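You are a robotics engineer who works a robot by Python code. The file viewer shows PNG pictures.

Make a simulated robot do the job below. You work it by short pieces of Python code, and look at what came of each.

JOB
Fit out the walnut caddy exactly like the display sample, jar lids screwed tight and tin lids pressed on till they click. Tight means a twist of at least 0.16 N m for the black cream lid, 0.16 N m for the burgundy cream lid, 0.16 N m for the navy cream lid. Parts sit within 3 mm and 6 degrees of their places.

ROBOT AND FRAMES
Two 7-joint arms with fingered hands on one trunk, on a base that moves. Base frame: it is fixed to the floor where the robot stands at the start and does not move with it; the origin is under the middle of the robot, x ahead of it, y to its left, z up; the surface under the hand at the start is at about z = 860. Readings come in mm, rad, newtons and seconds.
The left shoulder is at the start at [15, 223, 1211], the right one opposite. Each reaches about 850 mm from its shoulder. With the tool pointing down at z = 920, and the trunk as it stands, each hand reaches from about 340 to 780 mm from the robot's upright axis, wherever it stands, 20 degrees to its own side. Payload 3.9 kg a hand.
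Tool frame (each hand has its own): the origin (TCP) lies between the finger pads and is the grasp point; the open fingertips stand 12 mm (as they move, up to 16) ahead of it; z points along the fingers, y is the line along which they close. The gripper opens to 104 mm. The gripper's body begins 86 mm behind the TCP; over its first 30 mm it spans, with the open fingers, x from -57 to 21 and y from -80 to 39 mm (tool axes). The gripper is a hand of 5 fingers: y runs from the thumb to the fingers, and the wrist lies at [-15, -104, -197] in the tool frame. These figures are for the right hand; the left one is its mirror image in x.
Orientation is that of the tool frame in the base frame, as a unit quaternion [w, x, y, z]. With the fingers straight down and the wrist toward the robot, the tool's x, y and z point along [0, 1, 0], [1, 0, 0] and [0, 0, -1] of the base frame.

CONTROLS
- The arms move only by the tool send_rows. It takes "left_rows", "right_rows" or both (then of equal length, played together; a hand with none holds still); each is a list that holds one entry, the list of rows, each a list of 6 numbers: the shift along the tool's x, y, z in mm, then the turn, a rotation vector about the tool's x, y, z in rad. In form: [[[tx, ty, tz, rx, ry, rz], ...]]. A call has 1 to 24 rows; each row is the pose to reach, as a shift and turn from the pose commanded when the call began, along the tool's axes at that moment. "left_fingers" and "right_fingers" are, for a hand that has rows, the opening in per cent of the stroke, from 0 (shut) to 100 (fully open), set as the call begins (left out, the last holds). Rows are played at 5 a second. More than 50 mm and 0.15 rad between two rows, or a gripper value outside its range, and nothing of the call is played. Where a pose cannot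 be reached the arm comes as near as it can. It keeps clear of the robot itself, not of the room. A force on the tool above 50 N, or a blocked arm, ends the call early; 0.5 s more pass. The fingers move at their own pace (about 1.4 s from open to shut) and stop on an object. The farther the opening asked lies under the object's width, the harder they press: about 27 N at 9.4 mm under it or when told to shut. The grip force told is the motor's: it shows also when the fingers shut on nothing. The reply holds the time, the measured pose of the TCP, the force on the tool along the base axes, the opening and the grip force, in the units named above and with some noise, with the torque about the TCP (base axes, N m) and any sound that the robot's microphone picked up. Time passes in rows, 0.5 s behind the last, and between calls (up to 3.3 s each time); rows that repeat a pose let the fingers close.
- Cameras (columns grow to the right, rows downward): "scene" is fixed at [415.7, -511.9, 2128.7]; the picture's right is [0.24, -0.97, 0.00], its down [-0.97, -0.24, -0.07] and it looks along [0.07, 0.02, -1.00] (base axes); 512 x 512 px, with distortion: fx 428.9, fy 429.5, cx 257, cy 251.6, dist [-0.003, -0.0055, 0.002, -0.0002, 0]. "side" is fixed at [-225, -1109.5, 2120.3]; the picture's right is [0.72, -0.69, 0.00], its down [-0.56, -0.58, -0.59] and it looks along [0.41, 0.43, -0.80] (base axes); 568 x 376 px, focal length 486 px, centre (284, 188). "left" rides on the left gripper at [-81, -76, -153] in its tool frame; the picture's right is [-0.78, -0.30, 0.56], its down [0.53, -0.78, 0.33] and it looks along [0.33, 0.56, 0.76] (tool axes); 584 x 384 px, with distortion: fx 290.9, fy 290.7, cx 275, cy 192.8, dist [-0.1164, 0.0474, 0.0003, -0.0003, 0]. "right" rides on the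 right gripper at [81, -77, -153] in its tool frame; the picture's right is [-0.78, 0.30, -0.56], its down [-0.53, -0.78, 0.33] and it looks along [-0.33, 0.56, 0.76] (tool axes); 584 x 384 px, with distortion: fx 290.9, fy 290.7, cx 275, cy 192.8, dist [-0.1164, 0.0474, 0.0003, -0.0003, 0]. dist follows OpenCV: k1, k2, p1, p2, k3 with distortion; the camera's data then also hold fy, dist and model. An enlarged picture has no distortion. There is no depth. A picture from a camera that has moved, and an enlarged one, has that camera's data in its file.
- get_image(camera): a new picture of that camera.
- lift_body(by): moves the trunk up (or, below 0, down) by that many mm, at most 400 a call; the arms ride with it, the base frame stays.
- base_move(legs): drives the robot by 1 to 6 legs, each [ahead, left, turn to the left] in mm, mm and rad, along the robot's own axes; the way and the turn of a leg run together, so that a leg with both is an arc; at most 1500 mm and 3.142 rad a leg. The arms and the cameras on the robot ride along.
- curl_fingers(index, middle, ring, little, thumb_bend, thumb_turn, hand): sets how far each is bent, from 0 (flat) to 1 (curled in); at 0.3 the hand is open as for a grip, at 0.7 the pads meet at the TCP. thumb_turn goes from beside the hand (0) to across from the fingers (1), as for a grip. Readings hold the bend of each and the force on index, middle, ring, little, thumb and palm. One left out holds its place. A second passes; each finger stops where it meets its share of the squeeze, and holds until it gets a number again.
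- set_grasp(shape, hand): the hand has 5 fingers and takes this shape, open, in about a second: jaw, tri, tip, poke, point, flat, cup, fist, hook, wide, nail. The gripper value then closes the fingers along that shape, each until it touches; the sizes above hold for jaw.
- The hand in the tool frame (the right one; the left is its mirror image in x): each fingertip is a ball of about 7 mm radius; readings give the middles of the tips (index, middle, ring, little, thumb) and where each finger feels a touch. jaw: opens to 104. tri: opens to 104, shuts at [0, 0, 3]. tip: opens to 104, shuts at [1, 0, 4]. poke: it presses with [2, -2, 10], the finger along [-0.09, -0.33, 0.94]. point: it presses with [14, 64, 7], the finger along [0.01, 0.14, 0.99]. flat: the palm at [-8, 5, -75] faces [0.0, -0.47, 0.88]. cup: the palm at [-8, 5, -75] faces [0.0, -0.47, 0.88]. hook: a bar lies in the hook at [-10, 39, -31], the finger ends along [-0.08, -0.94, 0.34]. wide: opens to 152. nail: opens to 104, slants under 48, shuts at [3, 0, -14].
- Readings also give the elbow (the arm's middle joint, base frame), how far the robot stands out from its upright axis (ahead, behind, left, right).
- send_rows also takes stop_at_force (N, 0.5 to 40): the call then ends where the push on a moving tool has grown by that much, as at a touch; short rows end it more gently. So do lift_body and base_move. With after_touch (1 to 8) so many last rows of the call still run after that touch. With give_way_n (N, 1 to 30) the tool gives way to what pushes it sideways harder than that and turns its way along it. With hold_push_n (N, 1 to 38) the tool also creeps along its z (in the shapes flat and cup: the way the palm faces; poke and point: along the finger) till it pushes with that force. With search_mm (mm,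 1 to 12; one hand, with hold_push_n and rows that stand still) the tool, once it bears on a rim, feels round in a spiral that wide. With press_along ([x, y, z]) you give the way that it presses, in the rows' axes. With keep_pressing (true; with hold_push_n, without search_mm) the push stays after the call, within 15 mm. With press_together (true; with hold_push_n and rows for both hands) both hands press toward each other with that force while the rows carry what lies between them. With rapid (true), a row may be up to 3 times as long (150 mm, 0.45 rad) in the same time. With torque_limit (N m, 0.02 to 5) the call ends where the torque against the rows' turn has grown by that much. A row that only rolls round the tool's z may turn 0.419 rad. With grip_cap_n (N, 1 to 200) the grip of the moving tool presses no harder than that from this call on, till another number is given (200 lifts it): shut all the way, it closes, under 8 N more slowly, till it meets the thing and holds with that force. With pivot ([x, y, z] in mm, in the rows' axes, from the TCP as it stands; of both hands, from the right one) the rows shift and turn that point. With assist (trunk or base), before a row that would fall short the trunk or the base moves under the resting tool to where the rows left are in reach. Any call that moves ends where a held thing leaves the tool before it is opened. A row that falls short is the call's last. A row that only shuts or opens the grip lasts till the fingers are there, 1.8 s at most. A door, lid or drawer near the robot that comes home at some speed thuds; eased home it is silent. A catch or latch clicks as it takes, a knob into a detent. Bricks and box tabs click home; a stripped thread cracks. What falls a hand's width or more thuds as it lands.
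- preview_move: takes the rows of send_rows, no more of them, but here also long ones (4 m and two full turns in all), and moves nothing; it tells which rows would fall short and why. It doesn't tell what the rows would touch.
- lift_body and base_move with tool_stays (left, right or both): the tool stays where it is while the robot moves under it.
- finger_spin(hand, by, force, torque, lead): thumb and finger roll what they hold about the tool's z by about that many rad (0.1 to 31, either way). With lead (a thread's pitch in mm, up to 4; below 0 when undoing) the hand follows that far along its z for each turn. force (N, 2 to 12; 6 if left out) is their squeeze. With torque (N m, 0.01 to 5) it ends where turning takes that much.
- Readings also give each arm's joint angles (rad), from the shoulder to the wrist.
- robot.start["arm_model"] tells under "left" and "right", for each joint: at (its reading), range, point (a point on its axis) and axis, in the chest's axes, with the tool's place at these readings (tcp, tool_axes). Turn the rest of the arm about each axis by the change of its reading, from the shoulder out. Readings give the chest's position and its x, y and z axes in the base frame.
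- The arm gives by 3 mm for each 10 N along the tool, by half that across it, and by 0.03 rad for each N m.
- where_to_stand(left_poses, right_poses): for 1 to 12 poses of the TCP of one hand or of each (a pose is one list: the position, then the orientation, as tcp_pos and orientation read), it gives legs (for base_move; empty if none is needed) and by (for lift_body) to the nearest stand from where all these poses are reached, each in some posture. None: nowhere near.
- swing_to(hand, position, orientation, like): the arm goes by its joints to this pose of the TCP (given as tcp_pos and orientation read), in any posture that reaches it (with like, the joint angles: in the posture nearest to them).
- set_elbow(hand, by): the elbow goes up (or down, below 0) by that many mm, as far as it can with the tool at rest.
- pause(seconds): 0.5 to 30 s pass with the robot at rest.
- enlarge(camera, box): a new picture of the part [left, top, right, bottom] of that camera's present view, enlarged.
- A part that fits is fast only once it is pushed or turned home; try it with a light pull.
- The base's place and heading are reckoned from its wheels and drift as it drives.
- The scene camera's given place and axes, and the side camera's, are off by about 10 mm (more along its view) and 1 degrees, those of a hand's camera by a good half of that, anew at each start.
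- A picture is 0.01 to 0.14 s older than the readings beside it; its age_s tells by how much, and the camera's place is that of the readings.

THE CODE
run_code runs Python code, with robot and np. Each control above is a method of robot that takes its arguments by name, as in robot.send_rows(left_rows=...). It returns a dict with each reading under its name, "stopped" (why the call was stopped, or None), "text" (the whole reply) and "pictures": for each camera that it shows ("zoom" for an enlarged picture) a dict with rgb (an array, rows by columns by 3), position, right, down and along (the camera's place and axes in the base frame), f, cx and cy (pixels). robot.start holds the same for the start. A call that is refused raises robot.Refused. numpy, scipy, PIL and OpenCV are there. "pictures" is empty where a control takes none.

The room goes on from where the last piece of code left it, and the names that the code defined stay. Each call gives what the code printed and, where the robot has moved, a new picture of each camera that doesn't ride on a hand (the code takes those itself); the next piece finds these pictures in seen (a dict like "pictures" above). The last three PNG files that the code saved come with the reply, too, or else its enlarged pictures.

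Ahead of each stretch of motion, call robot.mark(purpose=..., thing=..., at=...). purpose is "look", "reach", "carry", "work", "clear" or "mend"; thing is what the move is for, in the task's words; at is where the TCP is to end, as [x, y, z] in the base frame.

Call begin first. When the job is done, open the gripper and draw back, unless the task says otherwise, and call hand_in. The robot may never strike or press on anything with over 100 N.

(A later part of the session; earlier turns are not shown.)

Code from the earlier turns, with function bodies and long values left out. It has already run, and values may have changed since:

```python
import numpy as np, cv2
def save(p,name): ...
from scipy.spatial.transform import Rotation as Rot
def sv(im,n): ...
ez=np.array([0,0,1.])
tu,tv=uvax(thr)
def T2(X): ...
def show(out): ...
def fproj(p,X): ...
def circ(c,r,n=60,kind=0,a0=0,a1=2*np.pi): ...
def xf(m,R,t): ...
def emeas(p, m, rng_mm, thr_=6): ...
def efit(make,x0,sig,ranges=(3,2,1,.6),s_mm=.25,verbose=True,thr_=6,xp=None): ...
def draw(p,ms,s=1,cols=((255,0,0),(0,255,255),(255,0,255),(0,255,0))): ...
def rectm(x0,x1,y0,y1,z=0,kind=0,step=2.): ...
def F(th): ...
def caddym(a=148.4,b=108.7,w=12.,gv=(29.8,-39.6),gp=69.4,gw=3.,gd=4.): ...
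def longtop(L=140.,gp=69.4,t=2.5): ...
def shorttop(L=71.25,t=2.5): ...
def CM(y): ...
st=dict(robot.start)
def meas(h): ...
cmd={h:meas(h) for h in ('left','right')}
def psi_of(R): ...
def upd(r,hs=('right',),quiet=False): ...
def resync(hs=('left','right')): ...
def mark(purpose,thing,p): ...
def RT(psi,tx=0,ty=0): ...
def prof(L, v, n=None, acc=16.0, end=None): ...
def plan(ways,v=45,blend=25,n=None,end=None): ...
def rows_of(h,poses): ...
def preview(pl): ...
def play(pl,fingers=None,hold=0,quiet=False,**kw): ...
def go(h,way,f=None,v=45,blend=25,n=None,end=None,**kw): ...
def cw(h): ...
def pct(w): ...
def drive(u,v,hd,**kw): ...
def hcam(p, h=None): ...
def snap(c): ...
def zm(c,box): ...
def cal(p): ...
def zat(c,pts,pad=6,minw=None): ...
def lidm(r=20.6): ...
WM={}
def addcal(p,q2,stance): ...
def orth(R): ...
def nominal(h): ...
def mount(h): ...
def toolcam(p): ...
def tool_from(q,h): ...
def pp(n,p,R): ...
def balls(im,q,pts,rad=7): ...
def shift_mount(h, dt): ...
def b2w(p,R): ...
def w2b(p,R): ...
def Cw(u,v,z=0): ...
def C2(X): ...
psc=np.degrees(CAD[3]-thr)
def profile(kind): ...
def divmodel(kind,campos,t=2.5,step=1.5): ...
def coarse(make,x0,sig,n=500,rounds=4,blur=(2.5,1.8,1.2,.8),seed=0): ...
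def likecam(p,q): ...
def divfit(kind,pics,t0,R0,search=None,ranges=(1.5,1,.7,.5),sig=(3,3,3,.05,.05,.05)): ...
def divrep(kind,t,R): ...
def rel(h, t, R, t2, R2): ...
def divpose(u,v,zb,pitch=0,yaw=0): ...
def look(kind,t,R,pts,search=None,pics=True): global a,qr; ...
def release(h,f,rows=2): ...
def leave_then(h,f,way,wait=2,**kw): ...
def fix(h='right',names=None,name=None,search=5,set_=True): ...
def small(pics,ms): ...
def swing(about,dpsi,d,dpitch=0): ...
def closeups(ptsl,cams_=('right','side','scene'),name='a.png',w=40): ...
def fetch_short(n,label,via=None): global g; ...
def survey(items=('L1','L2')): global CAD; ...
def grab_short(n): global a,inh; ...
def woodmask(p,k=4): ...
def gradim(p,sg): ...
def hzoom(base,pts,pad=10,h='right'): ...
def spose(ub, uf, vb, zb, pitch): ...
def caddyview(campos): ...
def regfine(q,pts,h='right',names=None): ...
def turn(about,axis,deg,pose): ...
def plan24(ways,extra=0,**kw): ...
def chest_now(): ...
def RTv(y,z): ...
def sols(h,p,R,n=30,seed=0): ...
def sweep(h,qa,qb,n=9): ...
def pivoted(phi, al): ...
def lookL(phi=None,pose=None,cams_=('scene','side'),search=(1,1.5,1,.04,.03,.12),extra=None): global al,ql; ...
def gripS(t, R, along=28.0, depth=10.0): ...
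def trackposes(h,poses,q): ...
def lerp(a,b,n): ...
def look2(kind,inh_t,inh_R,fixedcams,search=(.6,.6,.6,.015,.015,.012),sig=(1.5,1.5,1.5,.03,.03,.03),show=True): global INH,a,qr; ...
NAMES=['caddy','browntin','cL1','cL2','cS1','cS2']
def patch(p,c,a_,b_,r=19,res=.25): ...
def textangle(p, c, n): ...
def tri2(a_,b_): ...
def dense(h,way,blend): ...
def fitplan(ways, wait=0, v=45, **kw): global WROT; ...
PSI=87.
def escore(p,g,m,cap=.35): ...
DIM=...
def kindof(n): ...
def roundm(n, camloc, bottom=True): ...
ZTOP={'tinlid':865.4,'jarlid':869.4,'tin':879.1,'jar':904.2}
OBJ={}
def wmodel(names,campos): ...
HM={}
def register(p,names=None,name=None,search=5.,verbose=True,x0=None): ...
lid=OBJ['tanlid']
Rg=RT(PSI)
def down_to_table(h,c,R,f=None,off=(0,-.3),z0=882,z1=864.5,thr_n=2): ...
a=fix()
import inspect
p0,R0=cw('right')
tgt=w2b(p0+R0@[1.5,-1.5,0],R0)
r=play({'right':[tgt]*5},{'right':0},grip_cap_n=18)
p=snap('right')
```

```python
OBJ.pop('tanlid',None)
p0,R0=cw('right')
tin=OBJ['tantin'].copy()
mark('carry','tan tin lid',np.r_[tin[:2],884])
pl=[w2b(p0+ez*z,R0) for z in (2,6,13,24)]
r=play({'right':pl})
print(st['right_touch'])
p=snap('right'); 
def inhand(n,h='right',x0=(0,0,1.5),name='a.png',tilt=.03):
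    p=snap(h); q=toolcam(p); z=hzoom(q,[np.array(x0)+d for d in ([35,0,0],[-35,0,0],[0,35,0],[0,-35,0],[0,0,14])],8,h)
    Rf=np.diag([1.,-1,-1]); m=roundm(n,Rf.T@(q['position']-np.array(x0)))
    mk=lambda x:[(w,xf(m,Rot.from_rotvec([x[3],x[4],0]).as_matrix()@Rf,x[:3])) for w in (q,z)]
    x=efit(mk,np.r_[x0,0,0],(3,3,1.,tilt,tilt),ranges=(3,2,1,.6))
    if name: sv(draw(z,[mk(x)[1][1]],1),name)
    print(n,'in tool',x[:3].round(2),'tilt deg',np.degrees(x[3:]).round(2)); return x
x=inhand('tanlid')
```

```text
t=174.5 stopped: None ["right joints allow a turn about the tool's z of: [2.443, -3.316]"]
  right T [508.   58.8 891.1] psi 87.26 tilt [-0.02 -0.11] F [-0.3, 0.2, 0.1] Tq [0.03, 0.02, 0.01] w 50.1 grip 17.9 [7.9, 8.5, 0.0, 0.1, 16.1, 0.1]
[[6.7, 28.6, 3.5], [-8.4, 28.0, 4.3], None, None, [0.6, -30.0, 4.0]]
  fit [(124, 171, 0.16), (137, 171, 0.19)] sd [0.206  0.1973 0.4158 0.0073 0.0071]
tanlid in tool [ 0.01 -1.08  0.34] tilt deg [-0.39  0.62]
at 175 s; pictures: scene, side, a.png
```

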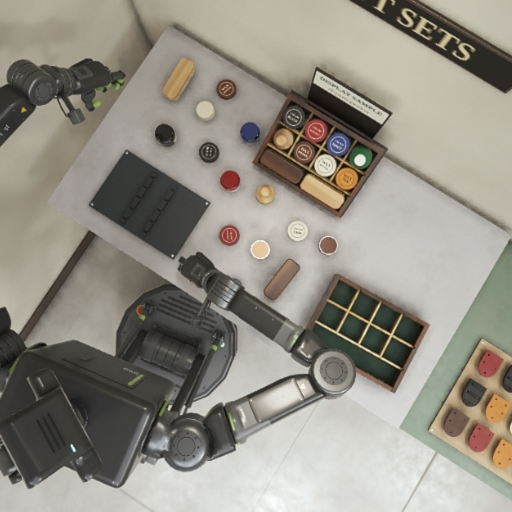

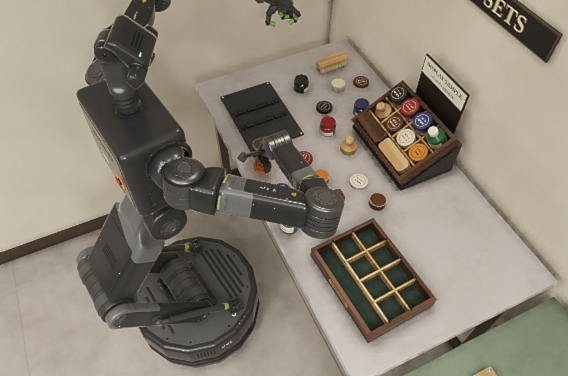

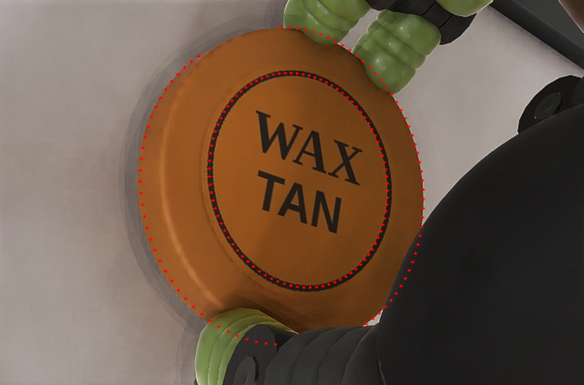

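```python
LID=x.copy()
p0,R0=cw('right'); R1=RT(-10)
tgt=np.r_[tin[:2],903]-R1@np.r_[LID[:2],0]
ways={'right':[(p0+ez*22+(tgt-p0)*np.array([.12,.12,0]),RT(80)),(tgt+ez*12+(p0-tgt)*np.array([.12,.12,0]),RT(-3)),(tgt,R1)]}
pl,kw=fitplan(ways); print(len(pl['right']),kw); print(preview(pl))
r=play(pl,**kw)
print(st['right_touch'])
p=snap('right'); save(p,'b.png')
LID=inhand('tanlid',x0=LID[:3])
```

```text
16 {}
preview 16 rows: every row is in reach
right fingertips at the last pose, as now bent (base frame): [[563.0, -511.0, 903.0], [555.0, -526.0, 903.0], [514.0, -522.0, 972.0], [507.0, -532.0, 978.0], [500.0, -486.0, 905.0]]
{'stopped': None, 'text': 'every row is in reach\nright fingertips at the last pose, as now bent (base frame): [[563.0, -511.0, 903.0], [555.0, -526.0, 903.0], [514.0, -522.0, 972.0], [507.0, -532.0, 978.0], [500.0, -486.0, 905.0]]', 'every row is in reach': '', 'right fingertips at the last pose, as now bent (base frame)': [[563.0, -511.0, 903.0], [555.0, -526.0, 903.0], [514.0, -522.0, 972.0], [507.0, -532.0, 978.0], [500.0, -486.0, 905.0]], 'pictures': {}}
t=178.2 stopped: None ["right joints allow a turn about the tool's z of: [1.571, -4.189]"]
  right T [623.1 215.7 901.5] psi -9.98 tilt [-0.45 -0.13] F [0.7, 0.7, 0.5] Tq [0.02, -0.01, 0.01] w 48.7 grip 18.0 [8.9, 8.5, 0.0, 0.1, 17.2, 0.0]
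[[6.5, 28.7, 3.3], [-7.8, 28.7, 3.8], None, None, [0.4, -28.6, 4.0]]
  fit [(132, 171, 0.1), (134, 171, 0.18)] sd [0.2027 0.1936 0.4078 0.0073 0.0073]
tanlid in tool [ 0.61 -1.26 -0.14] tilt deg [-0.68  1.07]
at 178 s; pictures: scene, side, b.png, a.png
```

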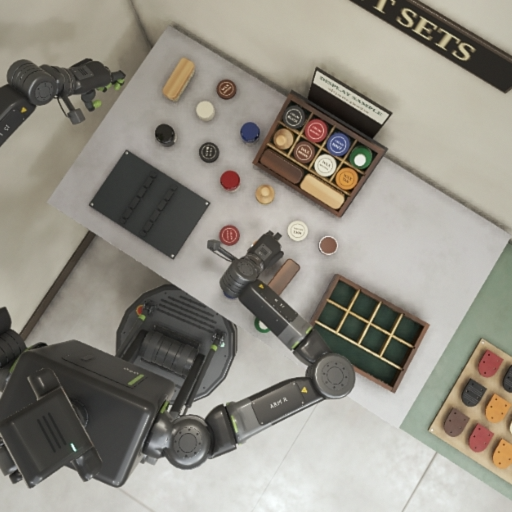

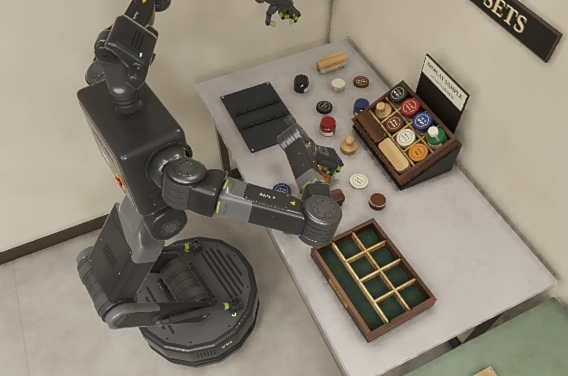

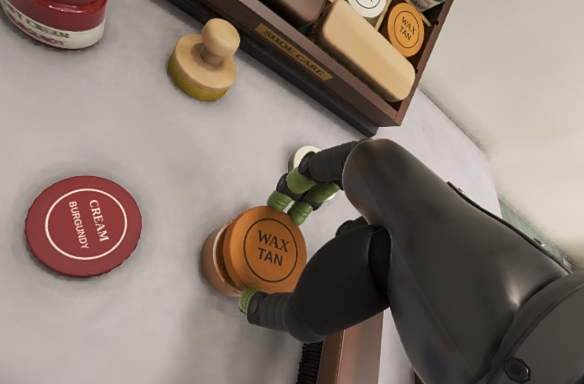

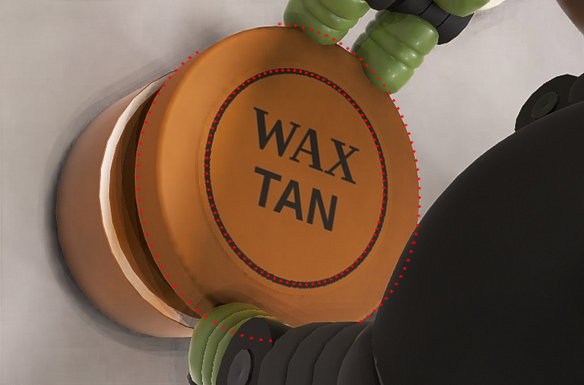

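```python
from matplotlib.path import Path as _P
```

```text
Traceback (most recent call last):
  File "code103", line 1, in <module>
    from matplotlib.path import Path as _P
ModuleNotFoundError: No module named 'matplotlib'
at 178 s; pictures: none, as the robot has not moved
```

```python
def lidmask(q,pose,LID,n,grow=2.):
    # silhouette of the held lid in picture q
    d=DIM[kindof(n)]; P=np.vstack([circ([LID[0],LID[1],LID[2]+z],d['r']+grow,40,0)[:,:3] for z in (0,d['h'])]); X=pose[0]+P@pose[1].T
    return cv2.convexHull(fproj(q,X).astype(np.float32))
def visible(q,m,hull,base=None):
    uv=fproj(q,m[:,:3]); ok=np.array([cv2.pointPolygonTest(hull,(float(a),float(b)),False)<0 for a,b in uv]) if hull is not None else np.ones(len(m),bool)
    mk=HM[q['cam']]; H,W=mk.shape; ok&=~mk[uv[:,1].clip(0,H-1).astype(int),uv[:,0].clip(0,W-1).astype(int)]
    return ok
a=fix('right',['redlid','redjar'],'b.png',set_=False); pp('meas',*meas('right'))
p=snap('right'); q=cal(p)
def posed(p,pose,h='right'):
    t,R=mount(h); q=dict(p); q['position']=pose[0]+pose[1]@t; Rc=R.T@pose[1].T; q['right'],q['down'],q['along']=Rc; return q
def under(n,lid,LID,pose,h='right',name='a.png',c0=None,freez=False):
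    q=posed(snap(h),pose,h); c=OBJ[n].copy() if c0 is None else c0; d=DIM[kindof(n)]
    z=hzoom(q,[c+e for e in ([32,32,0],[-32,-32,0],[32,-32,0],[-32,32,0],[0,0,-30])],10,h)
    cl=q['position']-c; a0=np.arctan2(cl[1],cl[0])
    if kindof(n)=='tin': m=np.vstack([circ([0,0,0],d['r'],90,0),circ([0,0,-d['h']],d['r'],40,0,a0-1.3,a0+1.3)])
    else: m=np.vstack([circ([0,0,0],d['r'],90,0)])
    hull=lidmask(q,pose,LID,lid); m=m[visible(q,xf(m,np.eye(3),c),hull)]
    mk=lambda x:[(w,xf(m,np.eye(3),x)) for w in (q,z)]
    x=coarse(mk,c,[4,4,.01]); x=efit(mk,x,(3,3,2 if freez else .05),ranges=(1.5,1,.6,.5),xp=np.r_[x[:2],c[2]])
    lc=pose[0]+pose[1]@LID[:3]
    print(n,'T',T2(x).round(2),'lid top T',T2(lc).round(2),'shift needed T',(T2(x)-T2(lc))[:2].round(2))
    if name: sv(cv2.resize(draw(z,[mk(x)[1][1]],1),None,fx=1.5,fy=1.5),name)
    return x,lc
x,lc=under('tantin','tanlid',LID,a)
x2,lc2=under('tantin','tanlid',LID,meas('right'),name=None)
x3,lc3=under('tantin','tanlid',LID,meas('right'),name=None,freez=True)
```

```text
fit [(134, 144, 0.09)] sd [0.5666 0.6057 0.4808 0.003  0.003  0.003 ]
  cam shift T [ 0.92  5.24 -0.15] rot deg T [ 0.02  0.   -0.  ]
actual T [623.81 220.5  903.06] psi -9.95 tilt(u,v) [ 0.32 -0.29]
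cmd    T [618.31 218.84 903.  ] psi -10.00 tilt(u,v) [0. 0.]
meas T [625.08 217.92 906.5 ] psi -9.98 tilt(u,v) [ 0.27 -0.39]
  fit [(47, 76, 0.28), (72, 76, 0.2)] sd [0.1065 0.0941 0.05  ]
tantin T [618.74 217.74 879.8 ] lid top T [622.99 219.36 903.2 ] shift needed T [-4.26 -1.63]
  fit [(36, 78, 0.41), (45, 78, 0.21)] sd [0.1113 0.1114 0.05  ]
tantin T [620.49 215.91 879.8 ] lid top T [624.26 216.78 906.64] shift needed T [-3.78 -0.87]
  fit [(36, 78, 0.44), (54, 78, 0.23)] sd [0.2339 0.5399 1.451 ]
tantin T [620.43 215.96 881.48] lid top T [624.26 216.78 906.64] shift needed T [-3.84 -0.82]
at 178 s; pictures: b.png, a.png
```

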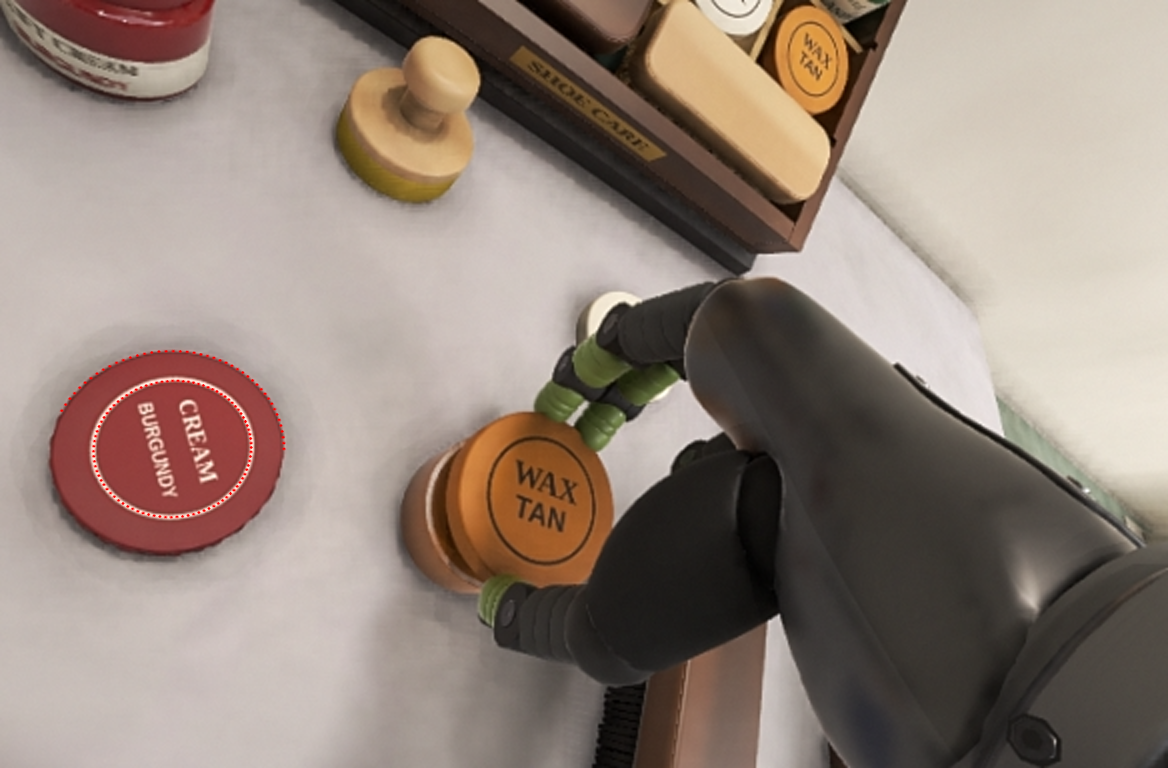

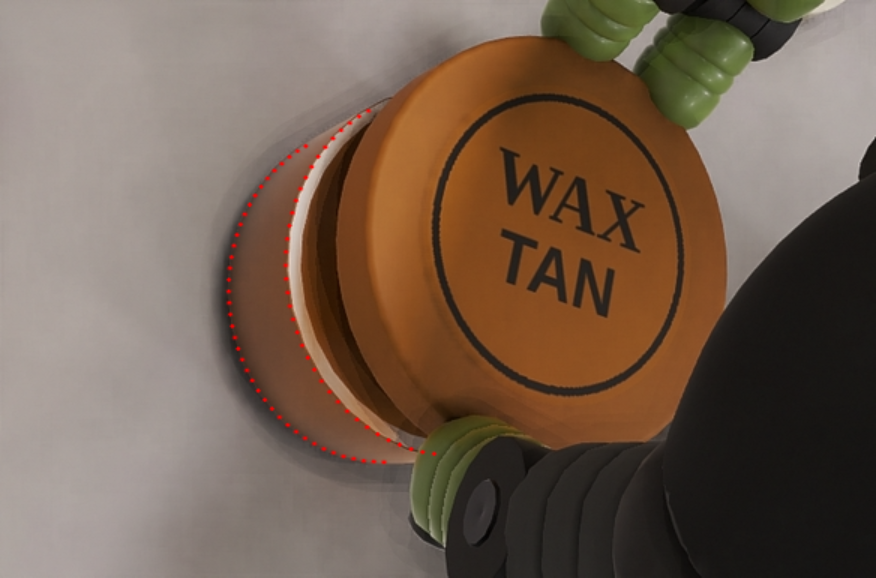

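```python
OBJ['tantin']=x.copy()
cmd['right']=w2b(a[0],cw('right')[1])
p0,R0=cw('right'); d=x-lc; d[2]=0
pl=[w2b(p0+d*.8-ez*3,R0),w2b(p0+d-ez*7.5,R0)]
r=play({'right':pl})
LID=inhand('tanlid',x0=LID[:3],name=None)
a=fix('right',['redlid','redjar'],None,set_=False)
x,lc=under('tantin','tanlid',LID,a)
```

```text
t=179.0 stopped: None ["right joints allow a turn about the tool's z of: [1.571, -4.189]"]
  right T [619.5 214.8 893.8] psi -9.98 tilt [-0.45 -0.13] F [-0.8, 0.0, -0.8] Tq [-0.02, -0.03, 0.03] w 48.8 grip 17.2 [8.6, 9.5, 0.0, 0.1, 17.8, 0.0]
  fit [(131, 171, 0.11), (143, 171, 0.18)] sd [0.2041 0.1967 0.4127 0.0074 0.0071]
tanlid in tool [ 0.23 -1.31 -0.52] tilt deg [-0.23  1.  ]
  fit [(130, 135, 0.07)] sd [0.553  0.5805 0.456  0.003  0.003  0.003 ]
  cam shift T [1.99 3.24 0.03] rot deg T [ 0.02 -0.   -0.  ]
actual T [620.11 218.63 894.85] psi -9.99 tilt(u,v) [ 0.21 -0.31]
cmd    T [619.55 218.87 895.56] psi -10.00 tilt(u,v) [0. 0.]
  fit [(14, 40, 0.38), (28, 40, 0.22)] sd [0.2141 0.1481 0.05  ]
tantin T [615.51 216.05 879.8 ] lid top T [619.66 217.38 895.37] shift needed T [-4.15 -1.33]
at 179 s; pictures: scene, side, a.png
```

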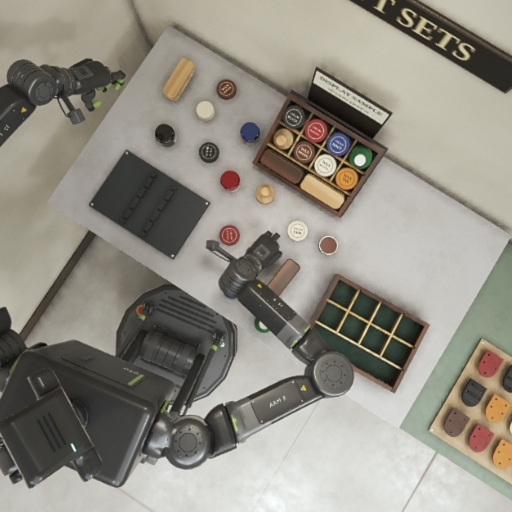

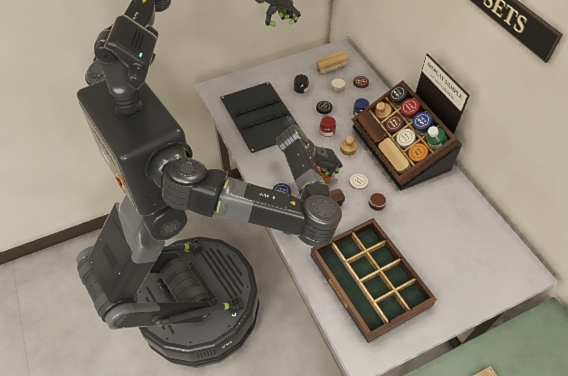

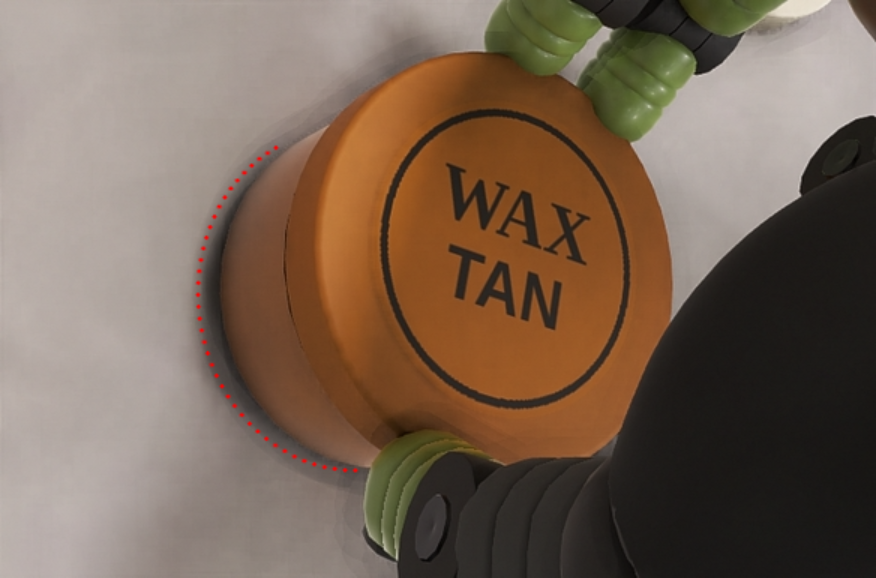

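```python
x=OBJ['tantin']; cmd['right']=w2b(a[0],cw('right')[1]); p0,R0=cw('right'); d=x-lc; d[2]=0; print(d.round(2))
mark('work','tan tin lid',np.r_[x[:2],882])
pl=[w2b(p0+d-ez*z,R0) for z in (2,4,6,7.5,9,10.5,12,13.5,15)]
r=play({'right':pl},stop_at_force=3)
print(r['text'][:300]); print(st['right_touch'])
LID=inhand('tanlid',x0=LID[:3])
a=fix('right',['redlid','redjar'],None,set_=False); print('lid top',T2(a[0]+a[1]@LID[:3]).round(2))
```

```text
[0.63 0.76 0.  ]
t=180.5 stopped: stopped in row 5 (right hand): the force on the tool changed by as much as was asked; the commanded pose now lies on the row's line, as far along as the tool got ["right joints allow a turn about the tool's z of: [1.571, -4.189]", "stopped in row 5 (right hand): the force on the tool changed by as much as was asked; the commanded pose now lies on the row's line, as far along as the tool got"]
  right T [617.  215.5 890.9] psi -9.98 tilt [-0.45 -0.13] F [1.0, -0.8, 0.3] Tq [0.02, -0.03, 0.06] w 48.7 grip 17.6 [8.7, 9.4, 0.0, 0.0, 17.8, 0.1]
time: 180.5
left_tcp_pos: [796.3, -42.0, 1081.4]
left_orientation: [0.001, 0.883, 0.47, -0.002]
left_force: [-0.1, -0.4, 0.0]
left_ft_torque: [0.02, -0.01, 0.03]
left_gripper_width: 44.2
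left_finger_force: 0.0
left_shape: nail
left_bend: [0.61, 0.93, 0.95, 0.97, 0.4, 1.0]
left_finger forces: [0.0, 0
[[6.9, 28.6, 3.5], [-7.8, 28.2, 4.0], None, None, [-0.4, -29.3, 2.7]]
  fit [(128, 171, 0.09), (137, 171, 0.18)] sd [0.2082 0.2012 0.42   0.0075 0.0071]
tanlid in tool [-0.06 -1.27 -0.55] tilt deg [-0.03  1.4 ]
  fit [(108, 135, 0.03)] sd [0.5492 0.5642 0.4779 0.003  0.003  0.003 ]
  cam shift T [ 2.13  5.06 -0.82] rot deg T [ 0. -0.  0.]
actual T [618.78 219.79 888.76] psi -9.97 tilt(u,v) [ 0.22 -0.46]
cmd    T [617.01 215.54 890.9 ] psi -9.98 tilt(u,v) [ 0.27 -0.39]
lid top [618.61 218.53 889.31]
at 180 s; pictures: scene, side, a.png
```

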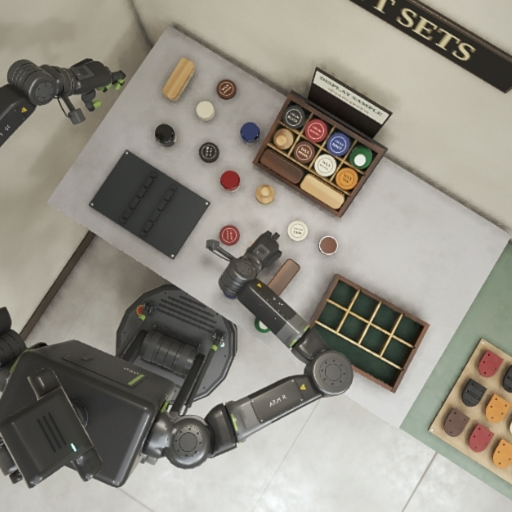

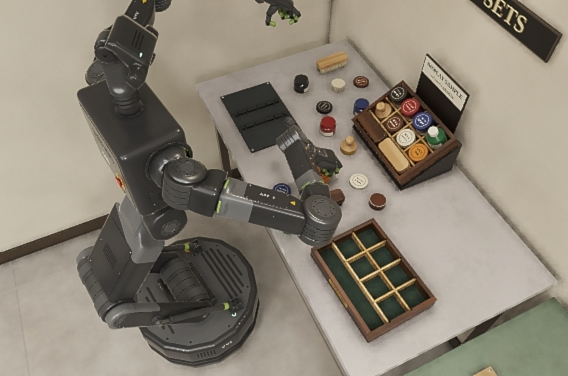

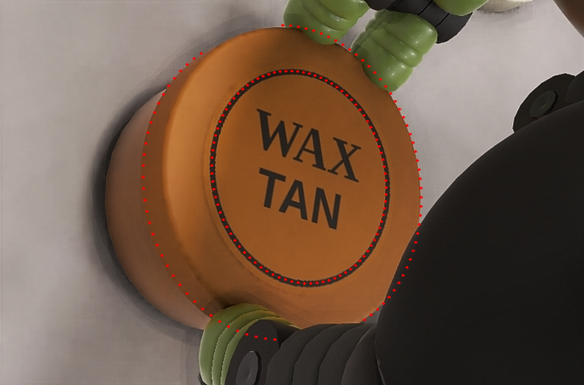

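```python
q=posed(snap('right'),a); c=OBJ['tantin']; d=DIM['tin']
z=hzoom(q,[c+e for e in ([28,28,0],[-28,-28,0],[28,-28,0],[-28,28,0],[0,0,-30])],4,'right')
cl=q['position']-c; a0=np.arctan2(cl[1],cl[0])
m=np.vstack([circ(c-ez*d['h'],d['r'],30,0,a0-1.6,a0+1.6)]+[circ(c-ez*h_,d['r'],2,0,a0-1.42,a0+1.42) for h_ in (20,17,14,11,8)])
z2=dict(z); z2['rgb']=cv2.resize((255*(z['rgb']/255.)**.65).astype(np.uint8),None,fx=2,fy=2,interpolation=cv2.INTER_CUBIC); 
im=z2['rgb'].copy()
for u_,v_ in fproj(z,m[:,:3]): cv2.circle(im,(int(2*u_+.5),int(2*v_+.5)),2,(255,0,0),-1)
sv(im,'a.png')
zs=zat('side',[c+e for e in ([50,50,0],[-50,-50,0],[50,-50,0],[-50,50,0])],4); save(zs,'b.png')
```

```text
at 180 s; pictures: a.png, b.png
```

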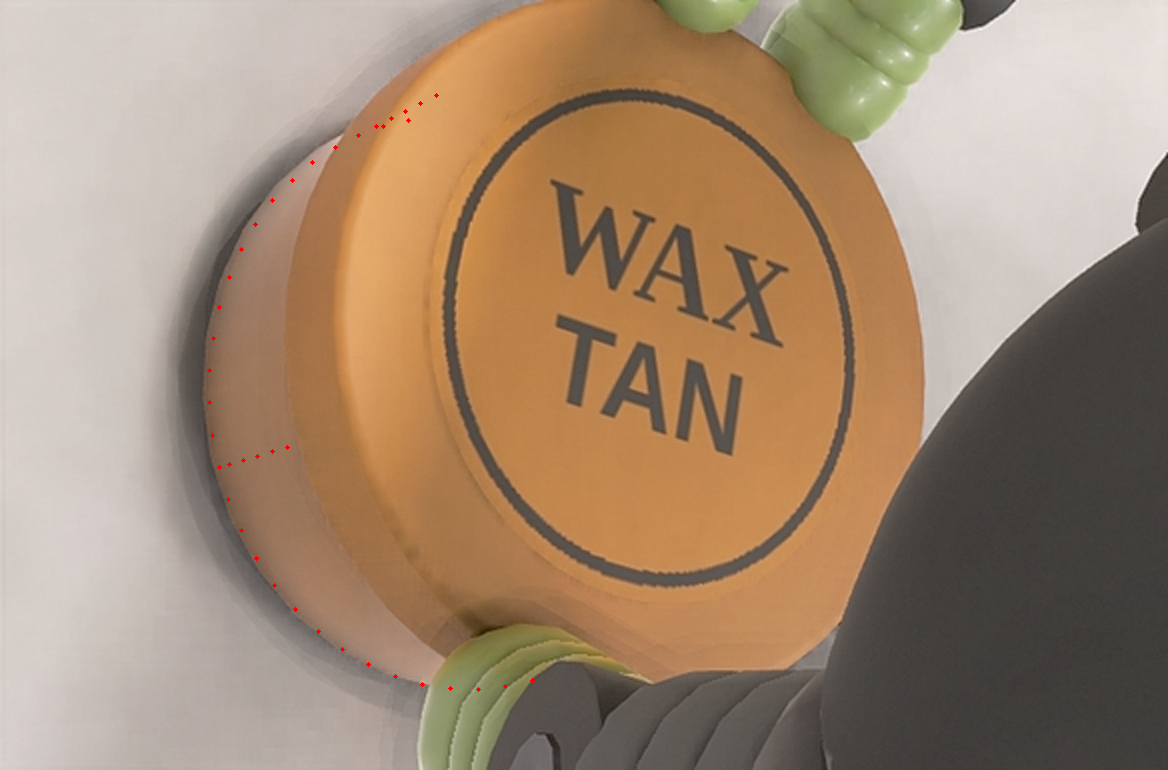

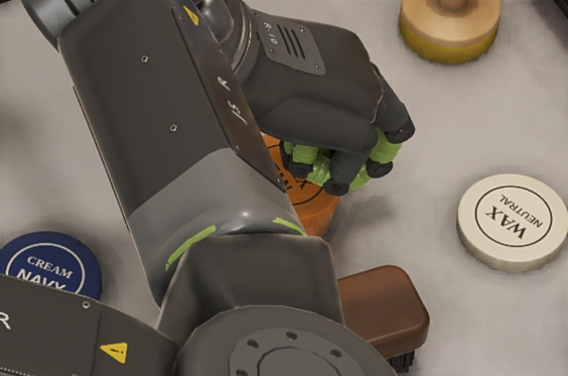

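```python
def raw(h,rows,f=None,**kw):
    k={h+'_rows':[rows]}
    if f is not None: k[h+'_fingers']=f
    r=robot.send_rows(**k,**kw); upd(r,(h,)); resync((h,))
    skip=('left_','right_','time','trunk','robot x','stands','chest','left joints','right joints')
    print('\n'.join(l for l in r['text'].split('\n') if not l.startswith(skip)))
    return r
st['heard']=None
r=raw('right',[[0]*6]*3,hold_push_n=20,search_mm=2)
print(st['right_touch'],st['right_fingertips'])
LID=inhand('tanlid',x0=LID[:3])
a=fix('right',['redlid','redjar'],None,set_=False); print('lid top',T2(a[0]+a[1]@LID[:3]).round(2))
```

```text
t=189.6 stopped: stopped in row 3 (right hand): it sank and bears again, or is held from two sides; the commanded pose is now the measured one ["right joints allow a turn about the tool's z of: [1.745, -4.014]", 'the right tool went since the first touch: [1.7, -1.5, -16.6]', 'heard: snap', 'stopped in row 3 (right hand): it sank and bears again, or is held from two sides; the commanded pose is now the measured one']
  right T [617.6 217.1 867.6] psi -8.64 tilt [-0.67  0.67] F [-0.3, -0.6, 3.6] Tq [-0.04, -0.07, -0.01] w 42.1 grip 18.2 [9.2, 7.5, 0.0, 0.0, 17.5, 0.0]
the right tool went since the first touch: [1.7, -1.5, -16.6]
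heard: snap
stopped in row 3 (right hand): it sank and bears again, or is held from two sides; the commanded pose is now the measured one
[[8.1, 26.3, 3.6], [-7.9, 23.2, 2.7], None, None, [1.0, -26.4, 2.5]] [[9.4, 30.1, 4.2], [-9.1, 27.4, 2.6], [-24.9, -4.8, -64.6], [-36.4, -5.9, -70.5], [0.3, -31.0, 3.6]]
  fit [(31, 171, 0.52), (36, 171, 0.29)] sd [0.34   0.3488 0.7018 0.0176 0.0145]
tanlid in tool [-0.44 -0.42 -0.69] tilt deg [-0.44  0.3 ]
  fit [(143, 171, 0.11)] sd [0.4676 0.5001 0.3733 0.0029 0.0029 0.003 ]
  cam shift T [1.95 3.78 0.73] rot deg T [ 0.03  0.   -0.  ]
actual T [619.06 221.57 867.9 ] psi -8.61 tilt(u,v) [-0.27 -0.82]
cmd    T [617.63 217.12 867.6 ] psi -8.64 tilt(u,v) [-0.41 -0.85]
lid top [619.44 221.09 868.59]
at 190 s; pictures: scene, side, a.png
```

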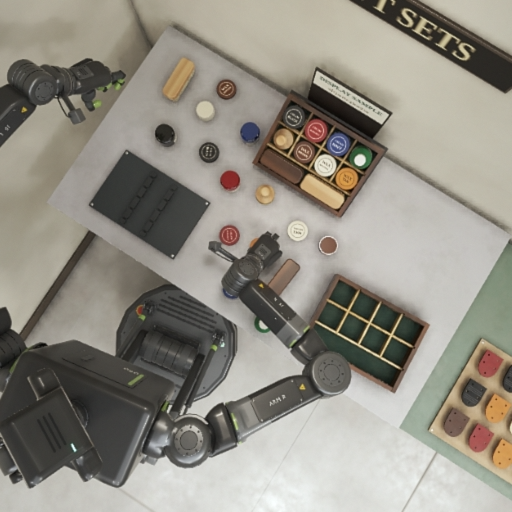

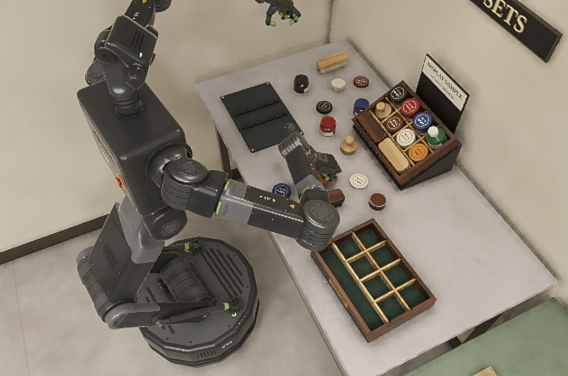

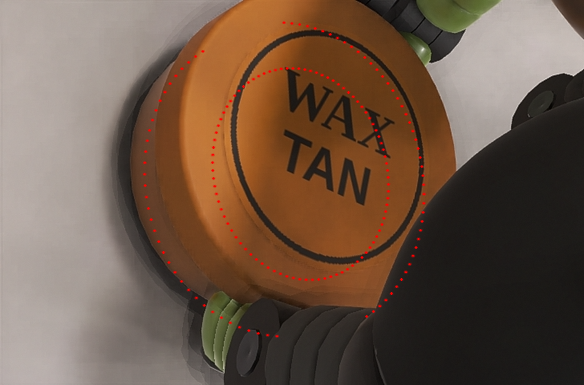

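```python
L2=inhand('tanlid',x0=(0,-1,-14.5),tilt=.05)
L2=inhand('tanlid',x0=L2[:3],tilt=.05)
print('lid top',T2(a[0]+a[1]@L2[:3]).round(2))
n_=a[1]@Rot.from_rotvec([L2[3],L2[4],0]).as_matrix()@[0,0,-1]; print('normal T deg',np.degrees([n_@tu,n_@tv]).round(2))
```

```text
fit [(119, 171, 0.14), (125, 171, 0.12)] sd [0.2477 0.2406 0.4634 0.0069 0.0069]
tanlid in tool [  4.5   -0.56 -16.31] tilt deg [0.62 0.09]
  fit [(128, 171, 0.12), (130, 171, 0.14)] sd [0.2189 0.2217 0.4216 0.0065 0.0066]
tanlid in tool [  5.    -1.   -17.22] tilt deg [1.14 0.28]
lid top [614.05 221.57 885.14]
normal T deg [0.72 1.91]
at 190 s; pictures: a.png
```

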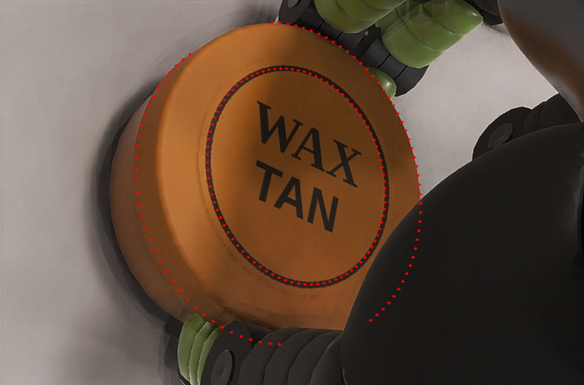

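```python
c=a[0]+a[1]@((L2[:3]+[4.5,-.56,-16.3])/2); c[2]=884.0; print(T2(c).round(1))
cmd['right']=w2b(a[0],cw('right')[1]); p0,R0=cw('right'); R1=RT(-10)
g=c+ez*.8-R1@[0,-.8,0]
mark('reach','tan wax tin',g)
pl=[w2b(p0+ez*1.5,R0)]*3+[w2b(*w) for w in lerp((p0+ez*1.5,R0),(g,R1),3)]
r=play({'right':pl},{'right':pct(68)})
L2=inhand('tanlid',x0=(0,-1,1),tilt=.04)
print(st['right_fingertips'])
```

```text
[614.3 221.7 884. ]
t=191.3 stopped: None ["right joints allow a turn about the tool's z of: [1.571, -4.189]"]
  right T [613.6 217.8 882.6] psi -9.98 tilt [-0.63  0.16] F [0.4, -0.2, -0.1] Tq [0.0, -0.01, 0.02] w 67.8 grip 0.0 [0.0, 0.0, 0.0, 0.1, 0.0, 0.0]
  fit [(139, 171, 0.17), (142, 171, 0.13)] sd [0.2069 0.1874 0.4033 0.0065 0.0068]
tanlid in tool [ 0.77 -1.03 -0.91] tilt deg [-0.07  0.41]
[[9.5, 41.3, 4.2], [-8.5, 41.4, 3.6], [-24.3, -7.1, -55.8], [-35.7, -7.6, -63.2], [-0.2, -41.6, 3.0]]
at 191 s; pictures: scene, side, a.png
```

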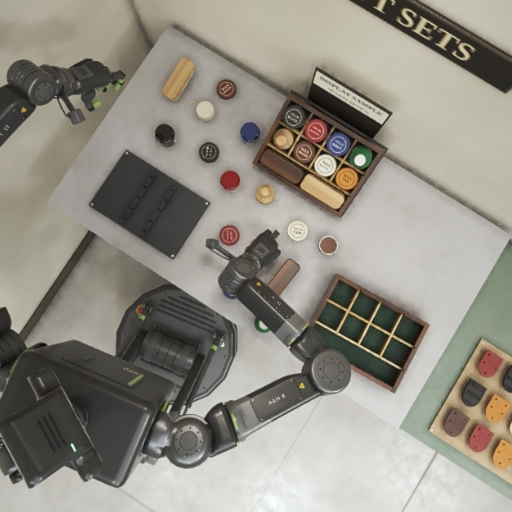

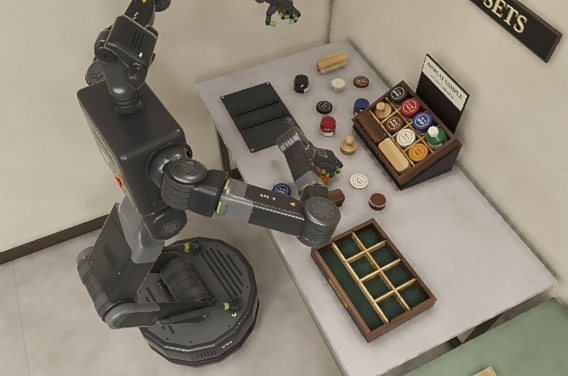

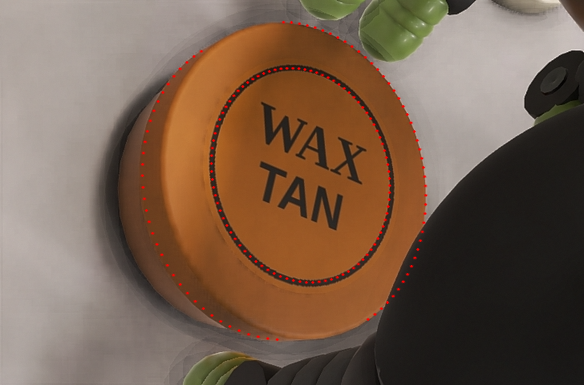

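```python
OBJ.pop('tantin',None)
p0,R0=cw('right'); g=p0+ez*1.3+R0@[.5,0,0]
r=play({'right':[w2b(g,R0)]*5},{'right':0},grip_cap_n=17)
print(st['right_touch'])
if st['right_finger forces'][4]>12:
    mark('carry','tan wax tin',Cw(104.2,-4.9,2))
    r=play({'right':[w2b(g+ez*z,R0) for z in (2,6,13,24,36)]}); print(st['right_touch'])
LID=inhand('tanlid',x0=(0,-1,0),tilt=.04)
print(textangle.__doc__)
```

```text
t=192.9 stopped: None ["right joints allow a turn about the tool's z of: [1.571, -4.189]"]
  right T [612.7 218.8 885.3] psi -9.98 tilt [-0.53  0.22] F [-0.1, -1.3, -0.3] Tq [-0.01, -0.01, -0.02] w 50.6 grip 17.0 [8.4, 8.3, 0.1, 0.0, 16.7, 0.0]
[[8.2, 29.1, 3.6], [-7.0, 28.4, 3.8], None, None, [0.5, -29.5, 3.1]]
t=194.4 stopped: None ["right joints allow a turn about the tool's z of: [1.571, -4.189]"]
  right T [614.6 219.1 920.9] psi -9.98 tilt [-0.53  0.22] F [0.5, 0.3, -1.1] Tq [0.0, 0.01, -0.01] w 50.3 grip 17.1 [8.5, 8.2, 0.1, 0.1, 16.6, 0.0]
[[8.2, 29.0, 4.0], [-6.9, 28.7, 4.0], None, None, [-0.2, -29.1, 2.3]]
  fit [(127, 171, 0.14), (137, 171, 0.15)] sd [0.2021 0.1964 0.4099 0.0075 0.0069]
tanlid in tool [ 1.16 -1.09 -0.96] tilt deg [-0.07  0.65]
None
at 194 s; pictures: scene, side, a.png
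```

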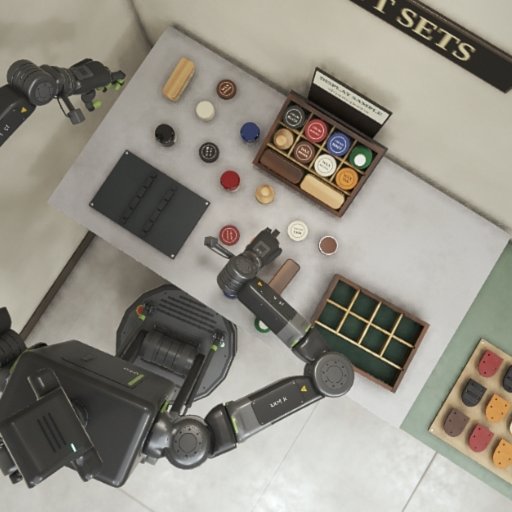

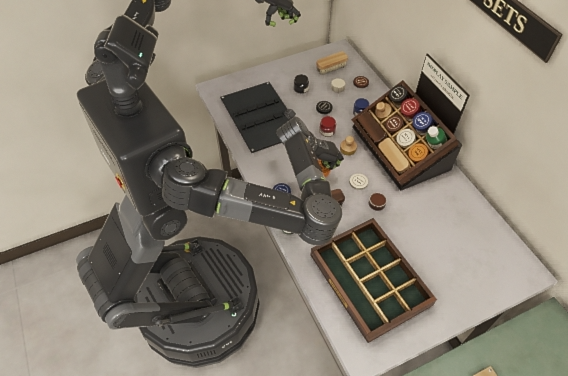

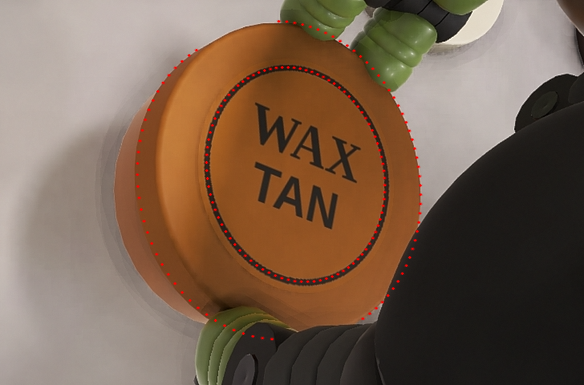

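```python
def textin(n,LID,h='right'):
    pose=cw(h); q=posed(snap(h),pose,h); c=pose[0]+pose[1]@LID[:3]
    z=hzoom(q,[c+e for e in ([25,25,0],[-25,-25,0],[25,-25,0],[-25,25,0])],6,h)
    s,th=textangle(z,c,n); print('text',th,'score',round(float(s),1),'psi',round(psi_of(pose[1]),1)); return th-psi_of(pose[1])
dt=textin('tanlid',LID)
PSC=np.degrees(psc) if abs(psc)<1 else psc
print(PSC,dt)
R1=RT(PSC-dt); p0,R0=cw('right')
tgt=Cw(104.2,-4.9,38)-R1@np.r_[LID[:2],0]-tu*3
ways={'right':[(p0+ez*28+(tgt-p0)*np.array([.06,.06,0]),R0),(tgt+ez*14+(p0-tgt)*np.array([.1,.1,0]),R1),(tgt,R1)]}
pl,kw=fitplan(ways); print(len(pl['right']),kw); preview(pl)
r=play(pl,**kw)
LID=inhand('tanlid',x0=LID[:3],name=None)
a=fix('right',NAMES,'a.png',set_=False); print('lid top C',C2(a[0]+a[1]@LID[:3]).round(2))
```

```text
text -2.0 score 0.9 psi -10.0
3.3002319281557093 8.000000000000002
14 {}
preview 14 rows: every row is in reach
right fingertips at the last pose, as now bent (base frame): [[369.0, -941.0, 939.0], [362.0, -958.0, 939.0], [321.0, -958.0, 1008.0], [316.0, -969.0, 1013.0], [304.0, -923.0, 940.0]]
t=198.3 stopped: None ["right joints allow a turn about the tool's z of: [3.142, -1.571]"]
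  right T [1095.7  172.6  939.2] psi -4.73 tilt [-0.16  0.03] F [-0.6, -0.5, -0.8] Tq [0.01, 0.03, -0.01] w 49.8 grip 17.2 [8.3, 8.7, 0.0, 0.0, 16.7, 0.0]
  fit [(123, 171, 0.09), (134, 171, 0.16)] sd [0.2111 0.2018 0.4208 0.0074 0.0069]
tanlid in tool [ 0.97 -1.11 -0.96] tilt deg [-0.22  0.83]
  fit [(979, 1344, 0.08)] sd [0.2176 0.25   0.1193 0.001  0.0009 0.0005]
  cam shift T [4.61 0.8  0.06] rot deg T [-0.13 -0.25 -0.15]
actual T [1100.79  173.95  939.23] psi -4.93 tilt(u,v) [ 0.45 -0.26]
cmd    T [1097.69  177.72  938.71] psi -4.70 tilt(u,v) [0. 0.]
lid top C [104.26  -8.71  39.48]
at 198 s; pictures: scene, side, a.png
```

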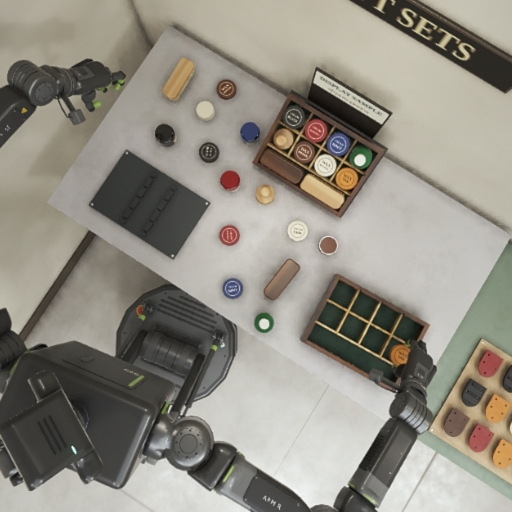

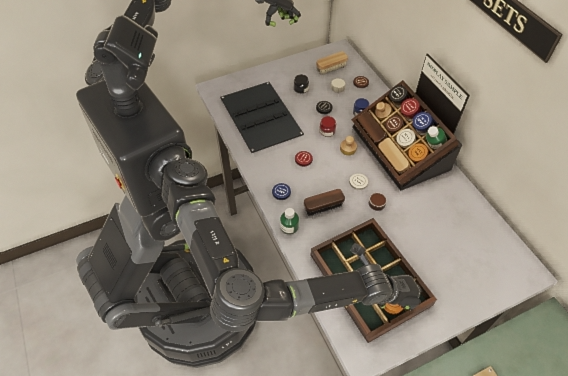

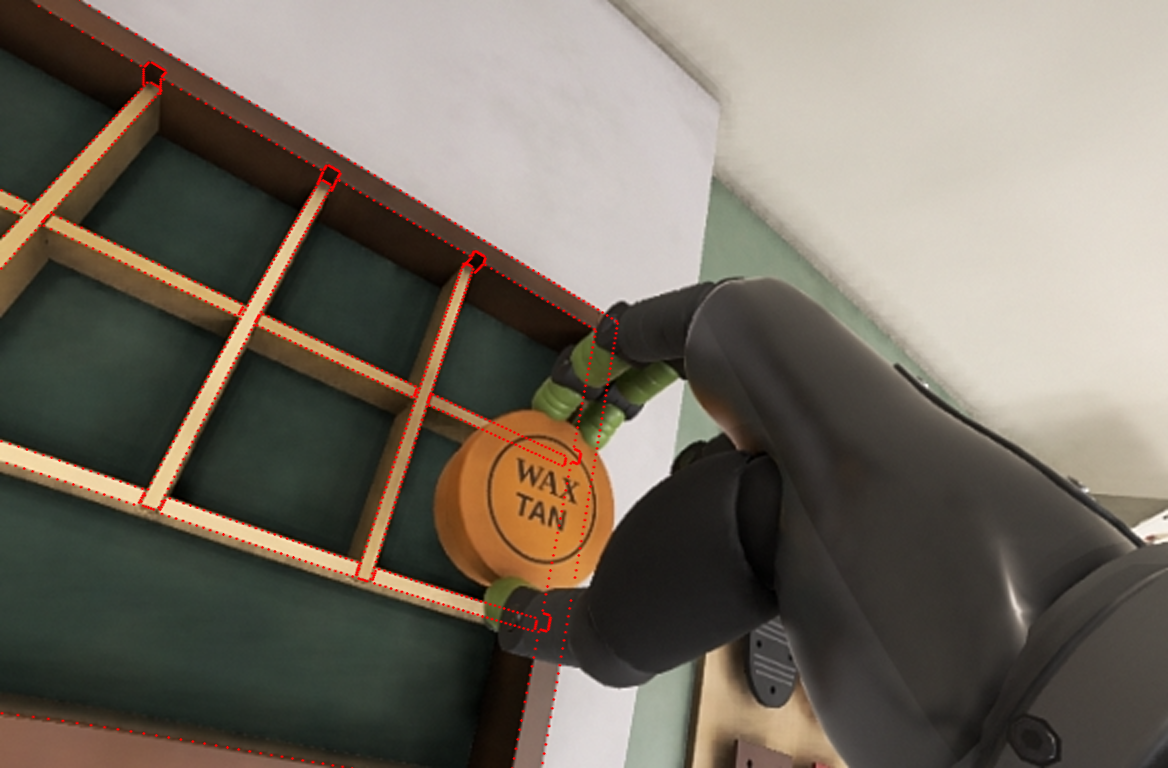

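```python
def centre_to(h,a,LID,c,R=None):
    # tool position that puts the held thing's top centre at c
    R=cw(h)[1] if R is None else R
    return c-R@LID[:3]
cmd['right']=w2b(a[0],cw('right')[1]); p0,R0=cw('right')
g=centre_to('right',a,LID,Cw(104.0,-4.9,12))
pl=[w2b(np.r_[(p0+(g-p0)*s)[:2],p0[2]+(g[2]-p0[2])*t],R0) for s,t in ((.7,.2),(1,.5),(1,.8),(1,1))]
r=play({'right':pl},stop_at_force=4)
LID=inhand('tanlid',x0=LID[:3],name=None)
a=fix('right',NAMES,'a.png',set_=False); print('lid top C',C2(a[0]+a[1]@LID[:3]).round(2))
```

```text
t=199.8 stopped: None ["right joints allow a turn about the tool's z of: [0.0, -1.396]"]
  right T [1094.8  177.3  910.4] psi -4.64 tilt [-0.32  0.07] F [0.1, 0.3, -1.1] Tq [0.01, 0.02, 0.0] w 49.7 grip 16.6 [8.8, 8.2, 0.0, 0.1, 16.7, 0.1]
  fit [(127, 171, 0.11), (140, 171, 0.17)] sd [0.2024 0.1938 0.4058 0.0069 0.0066]
tanlid in tool [ 1.49 -1.18 -1.13] tilt deg [-0.01  0.92]
  fit [(954, 1217, 0.08)] sd [0.1905 0.2181 0.1017 0.001  0.0009 0.0005]
  cam shift T [4.02 1.77 0.81] rot deg T [-0.2  -0.29 -0.17]
actual T [1099.54  178.12  910.98] psi -4.87 tilt(u,v) [ 0.33 -0.46]
cmd    T [1100.31  177.75  911.75] psi -4.70 tilt(u,v) [0. 0.]
lid top C [102.71  -4.47  11.39]
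at 200 s; pictures: scene, side, a.png
```

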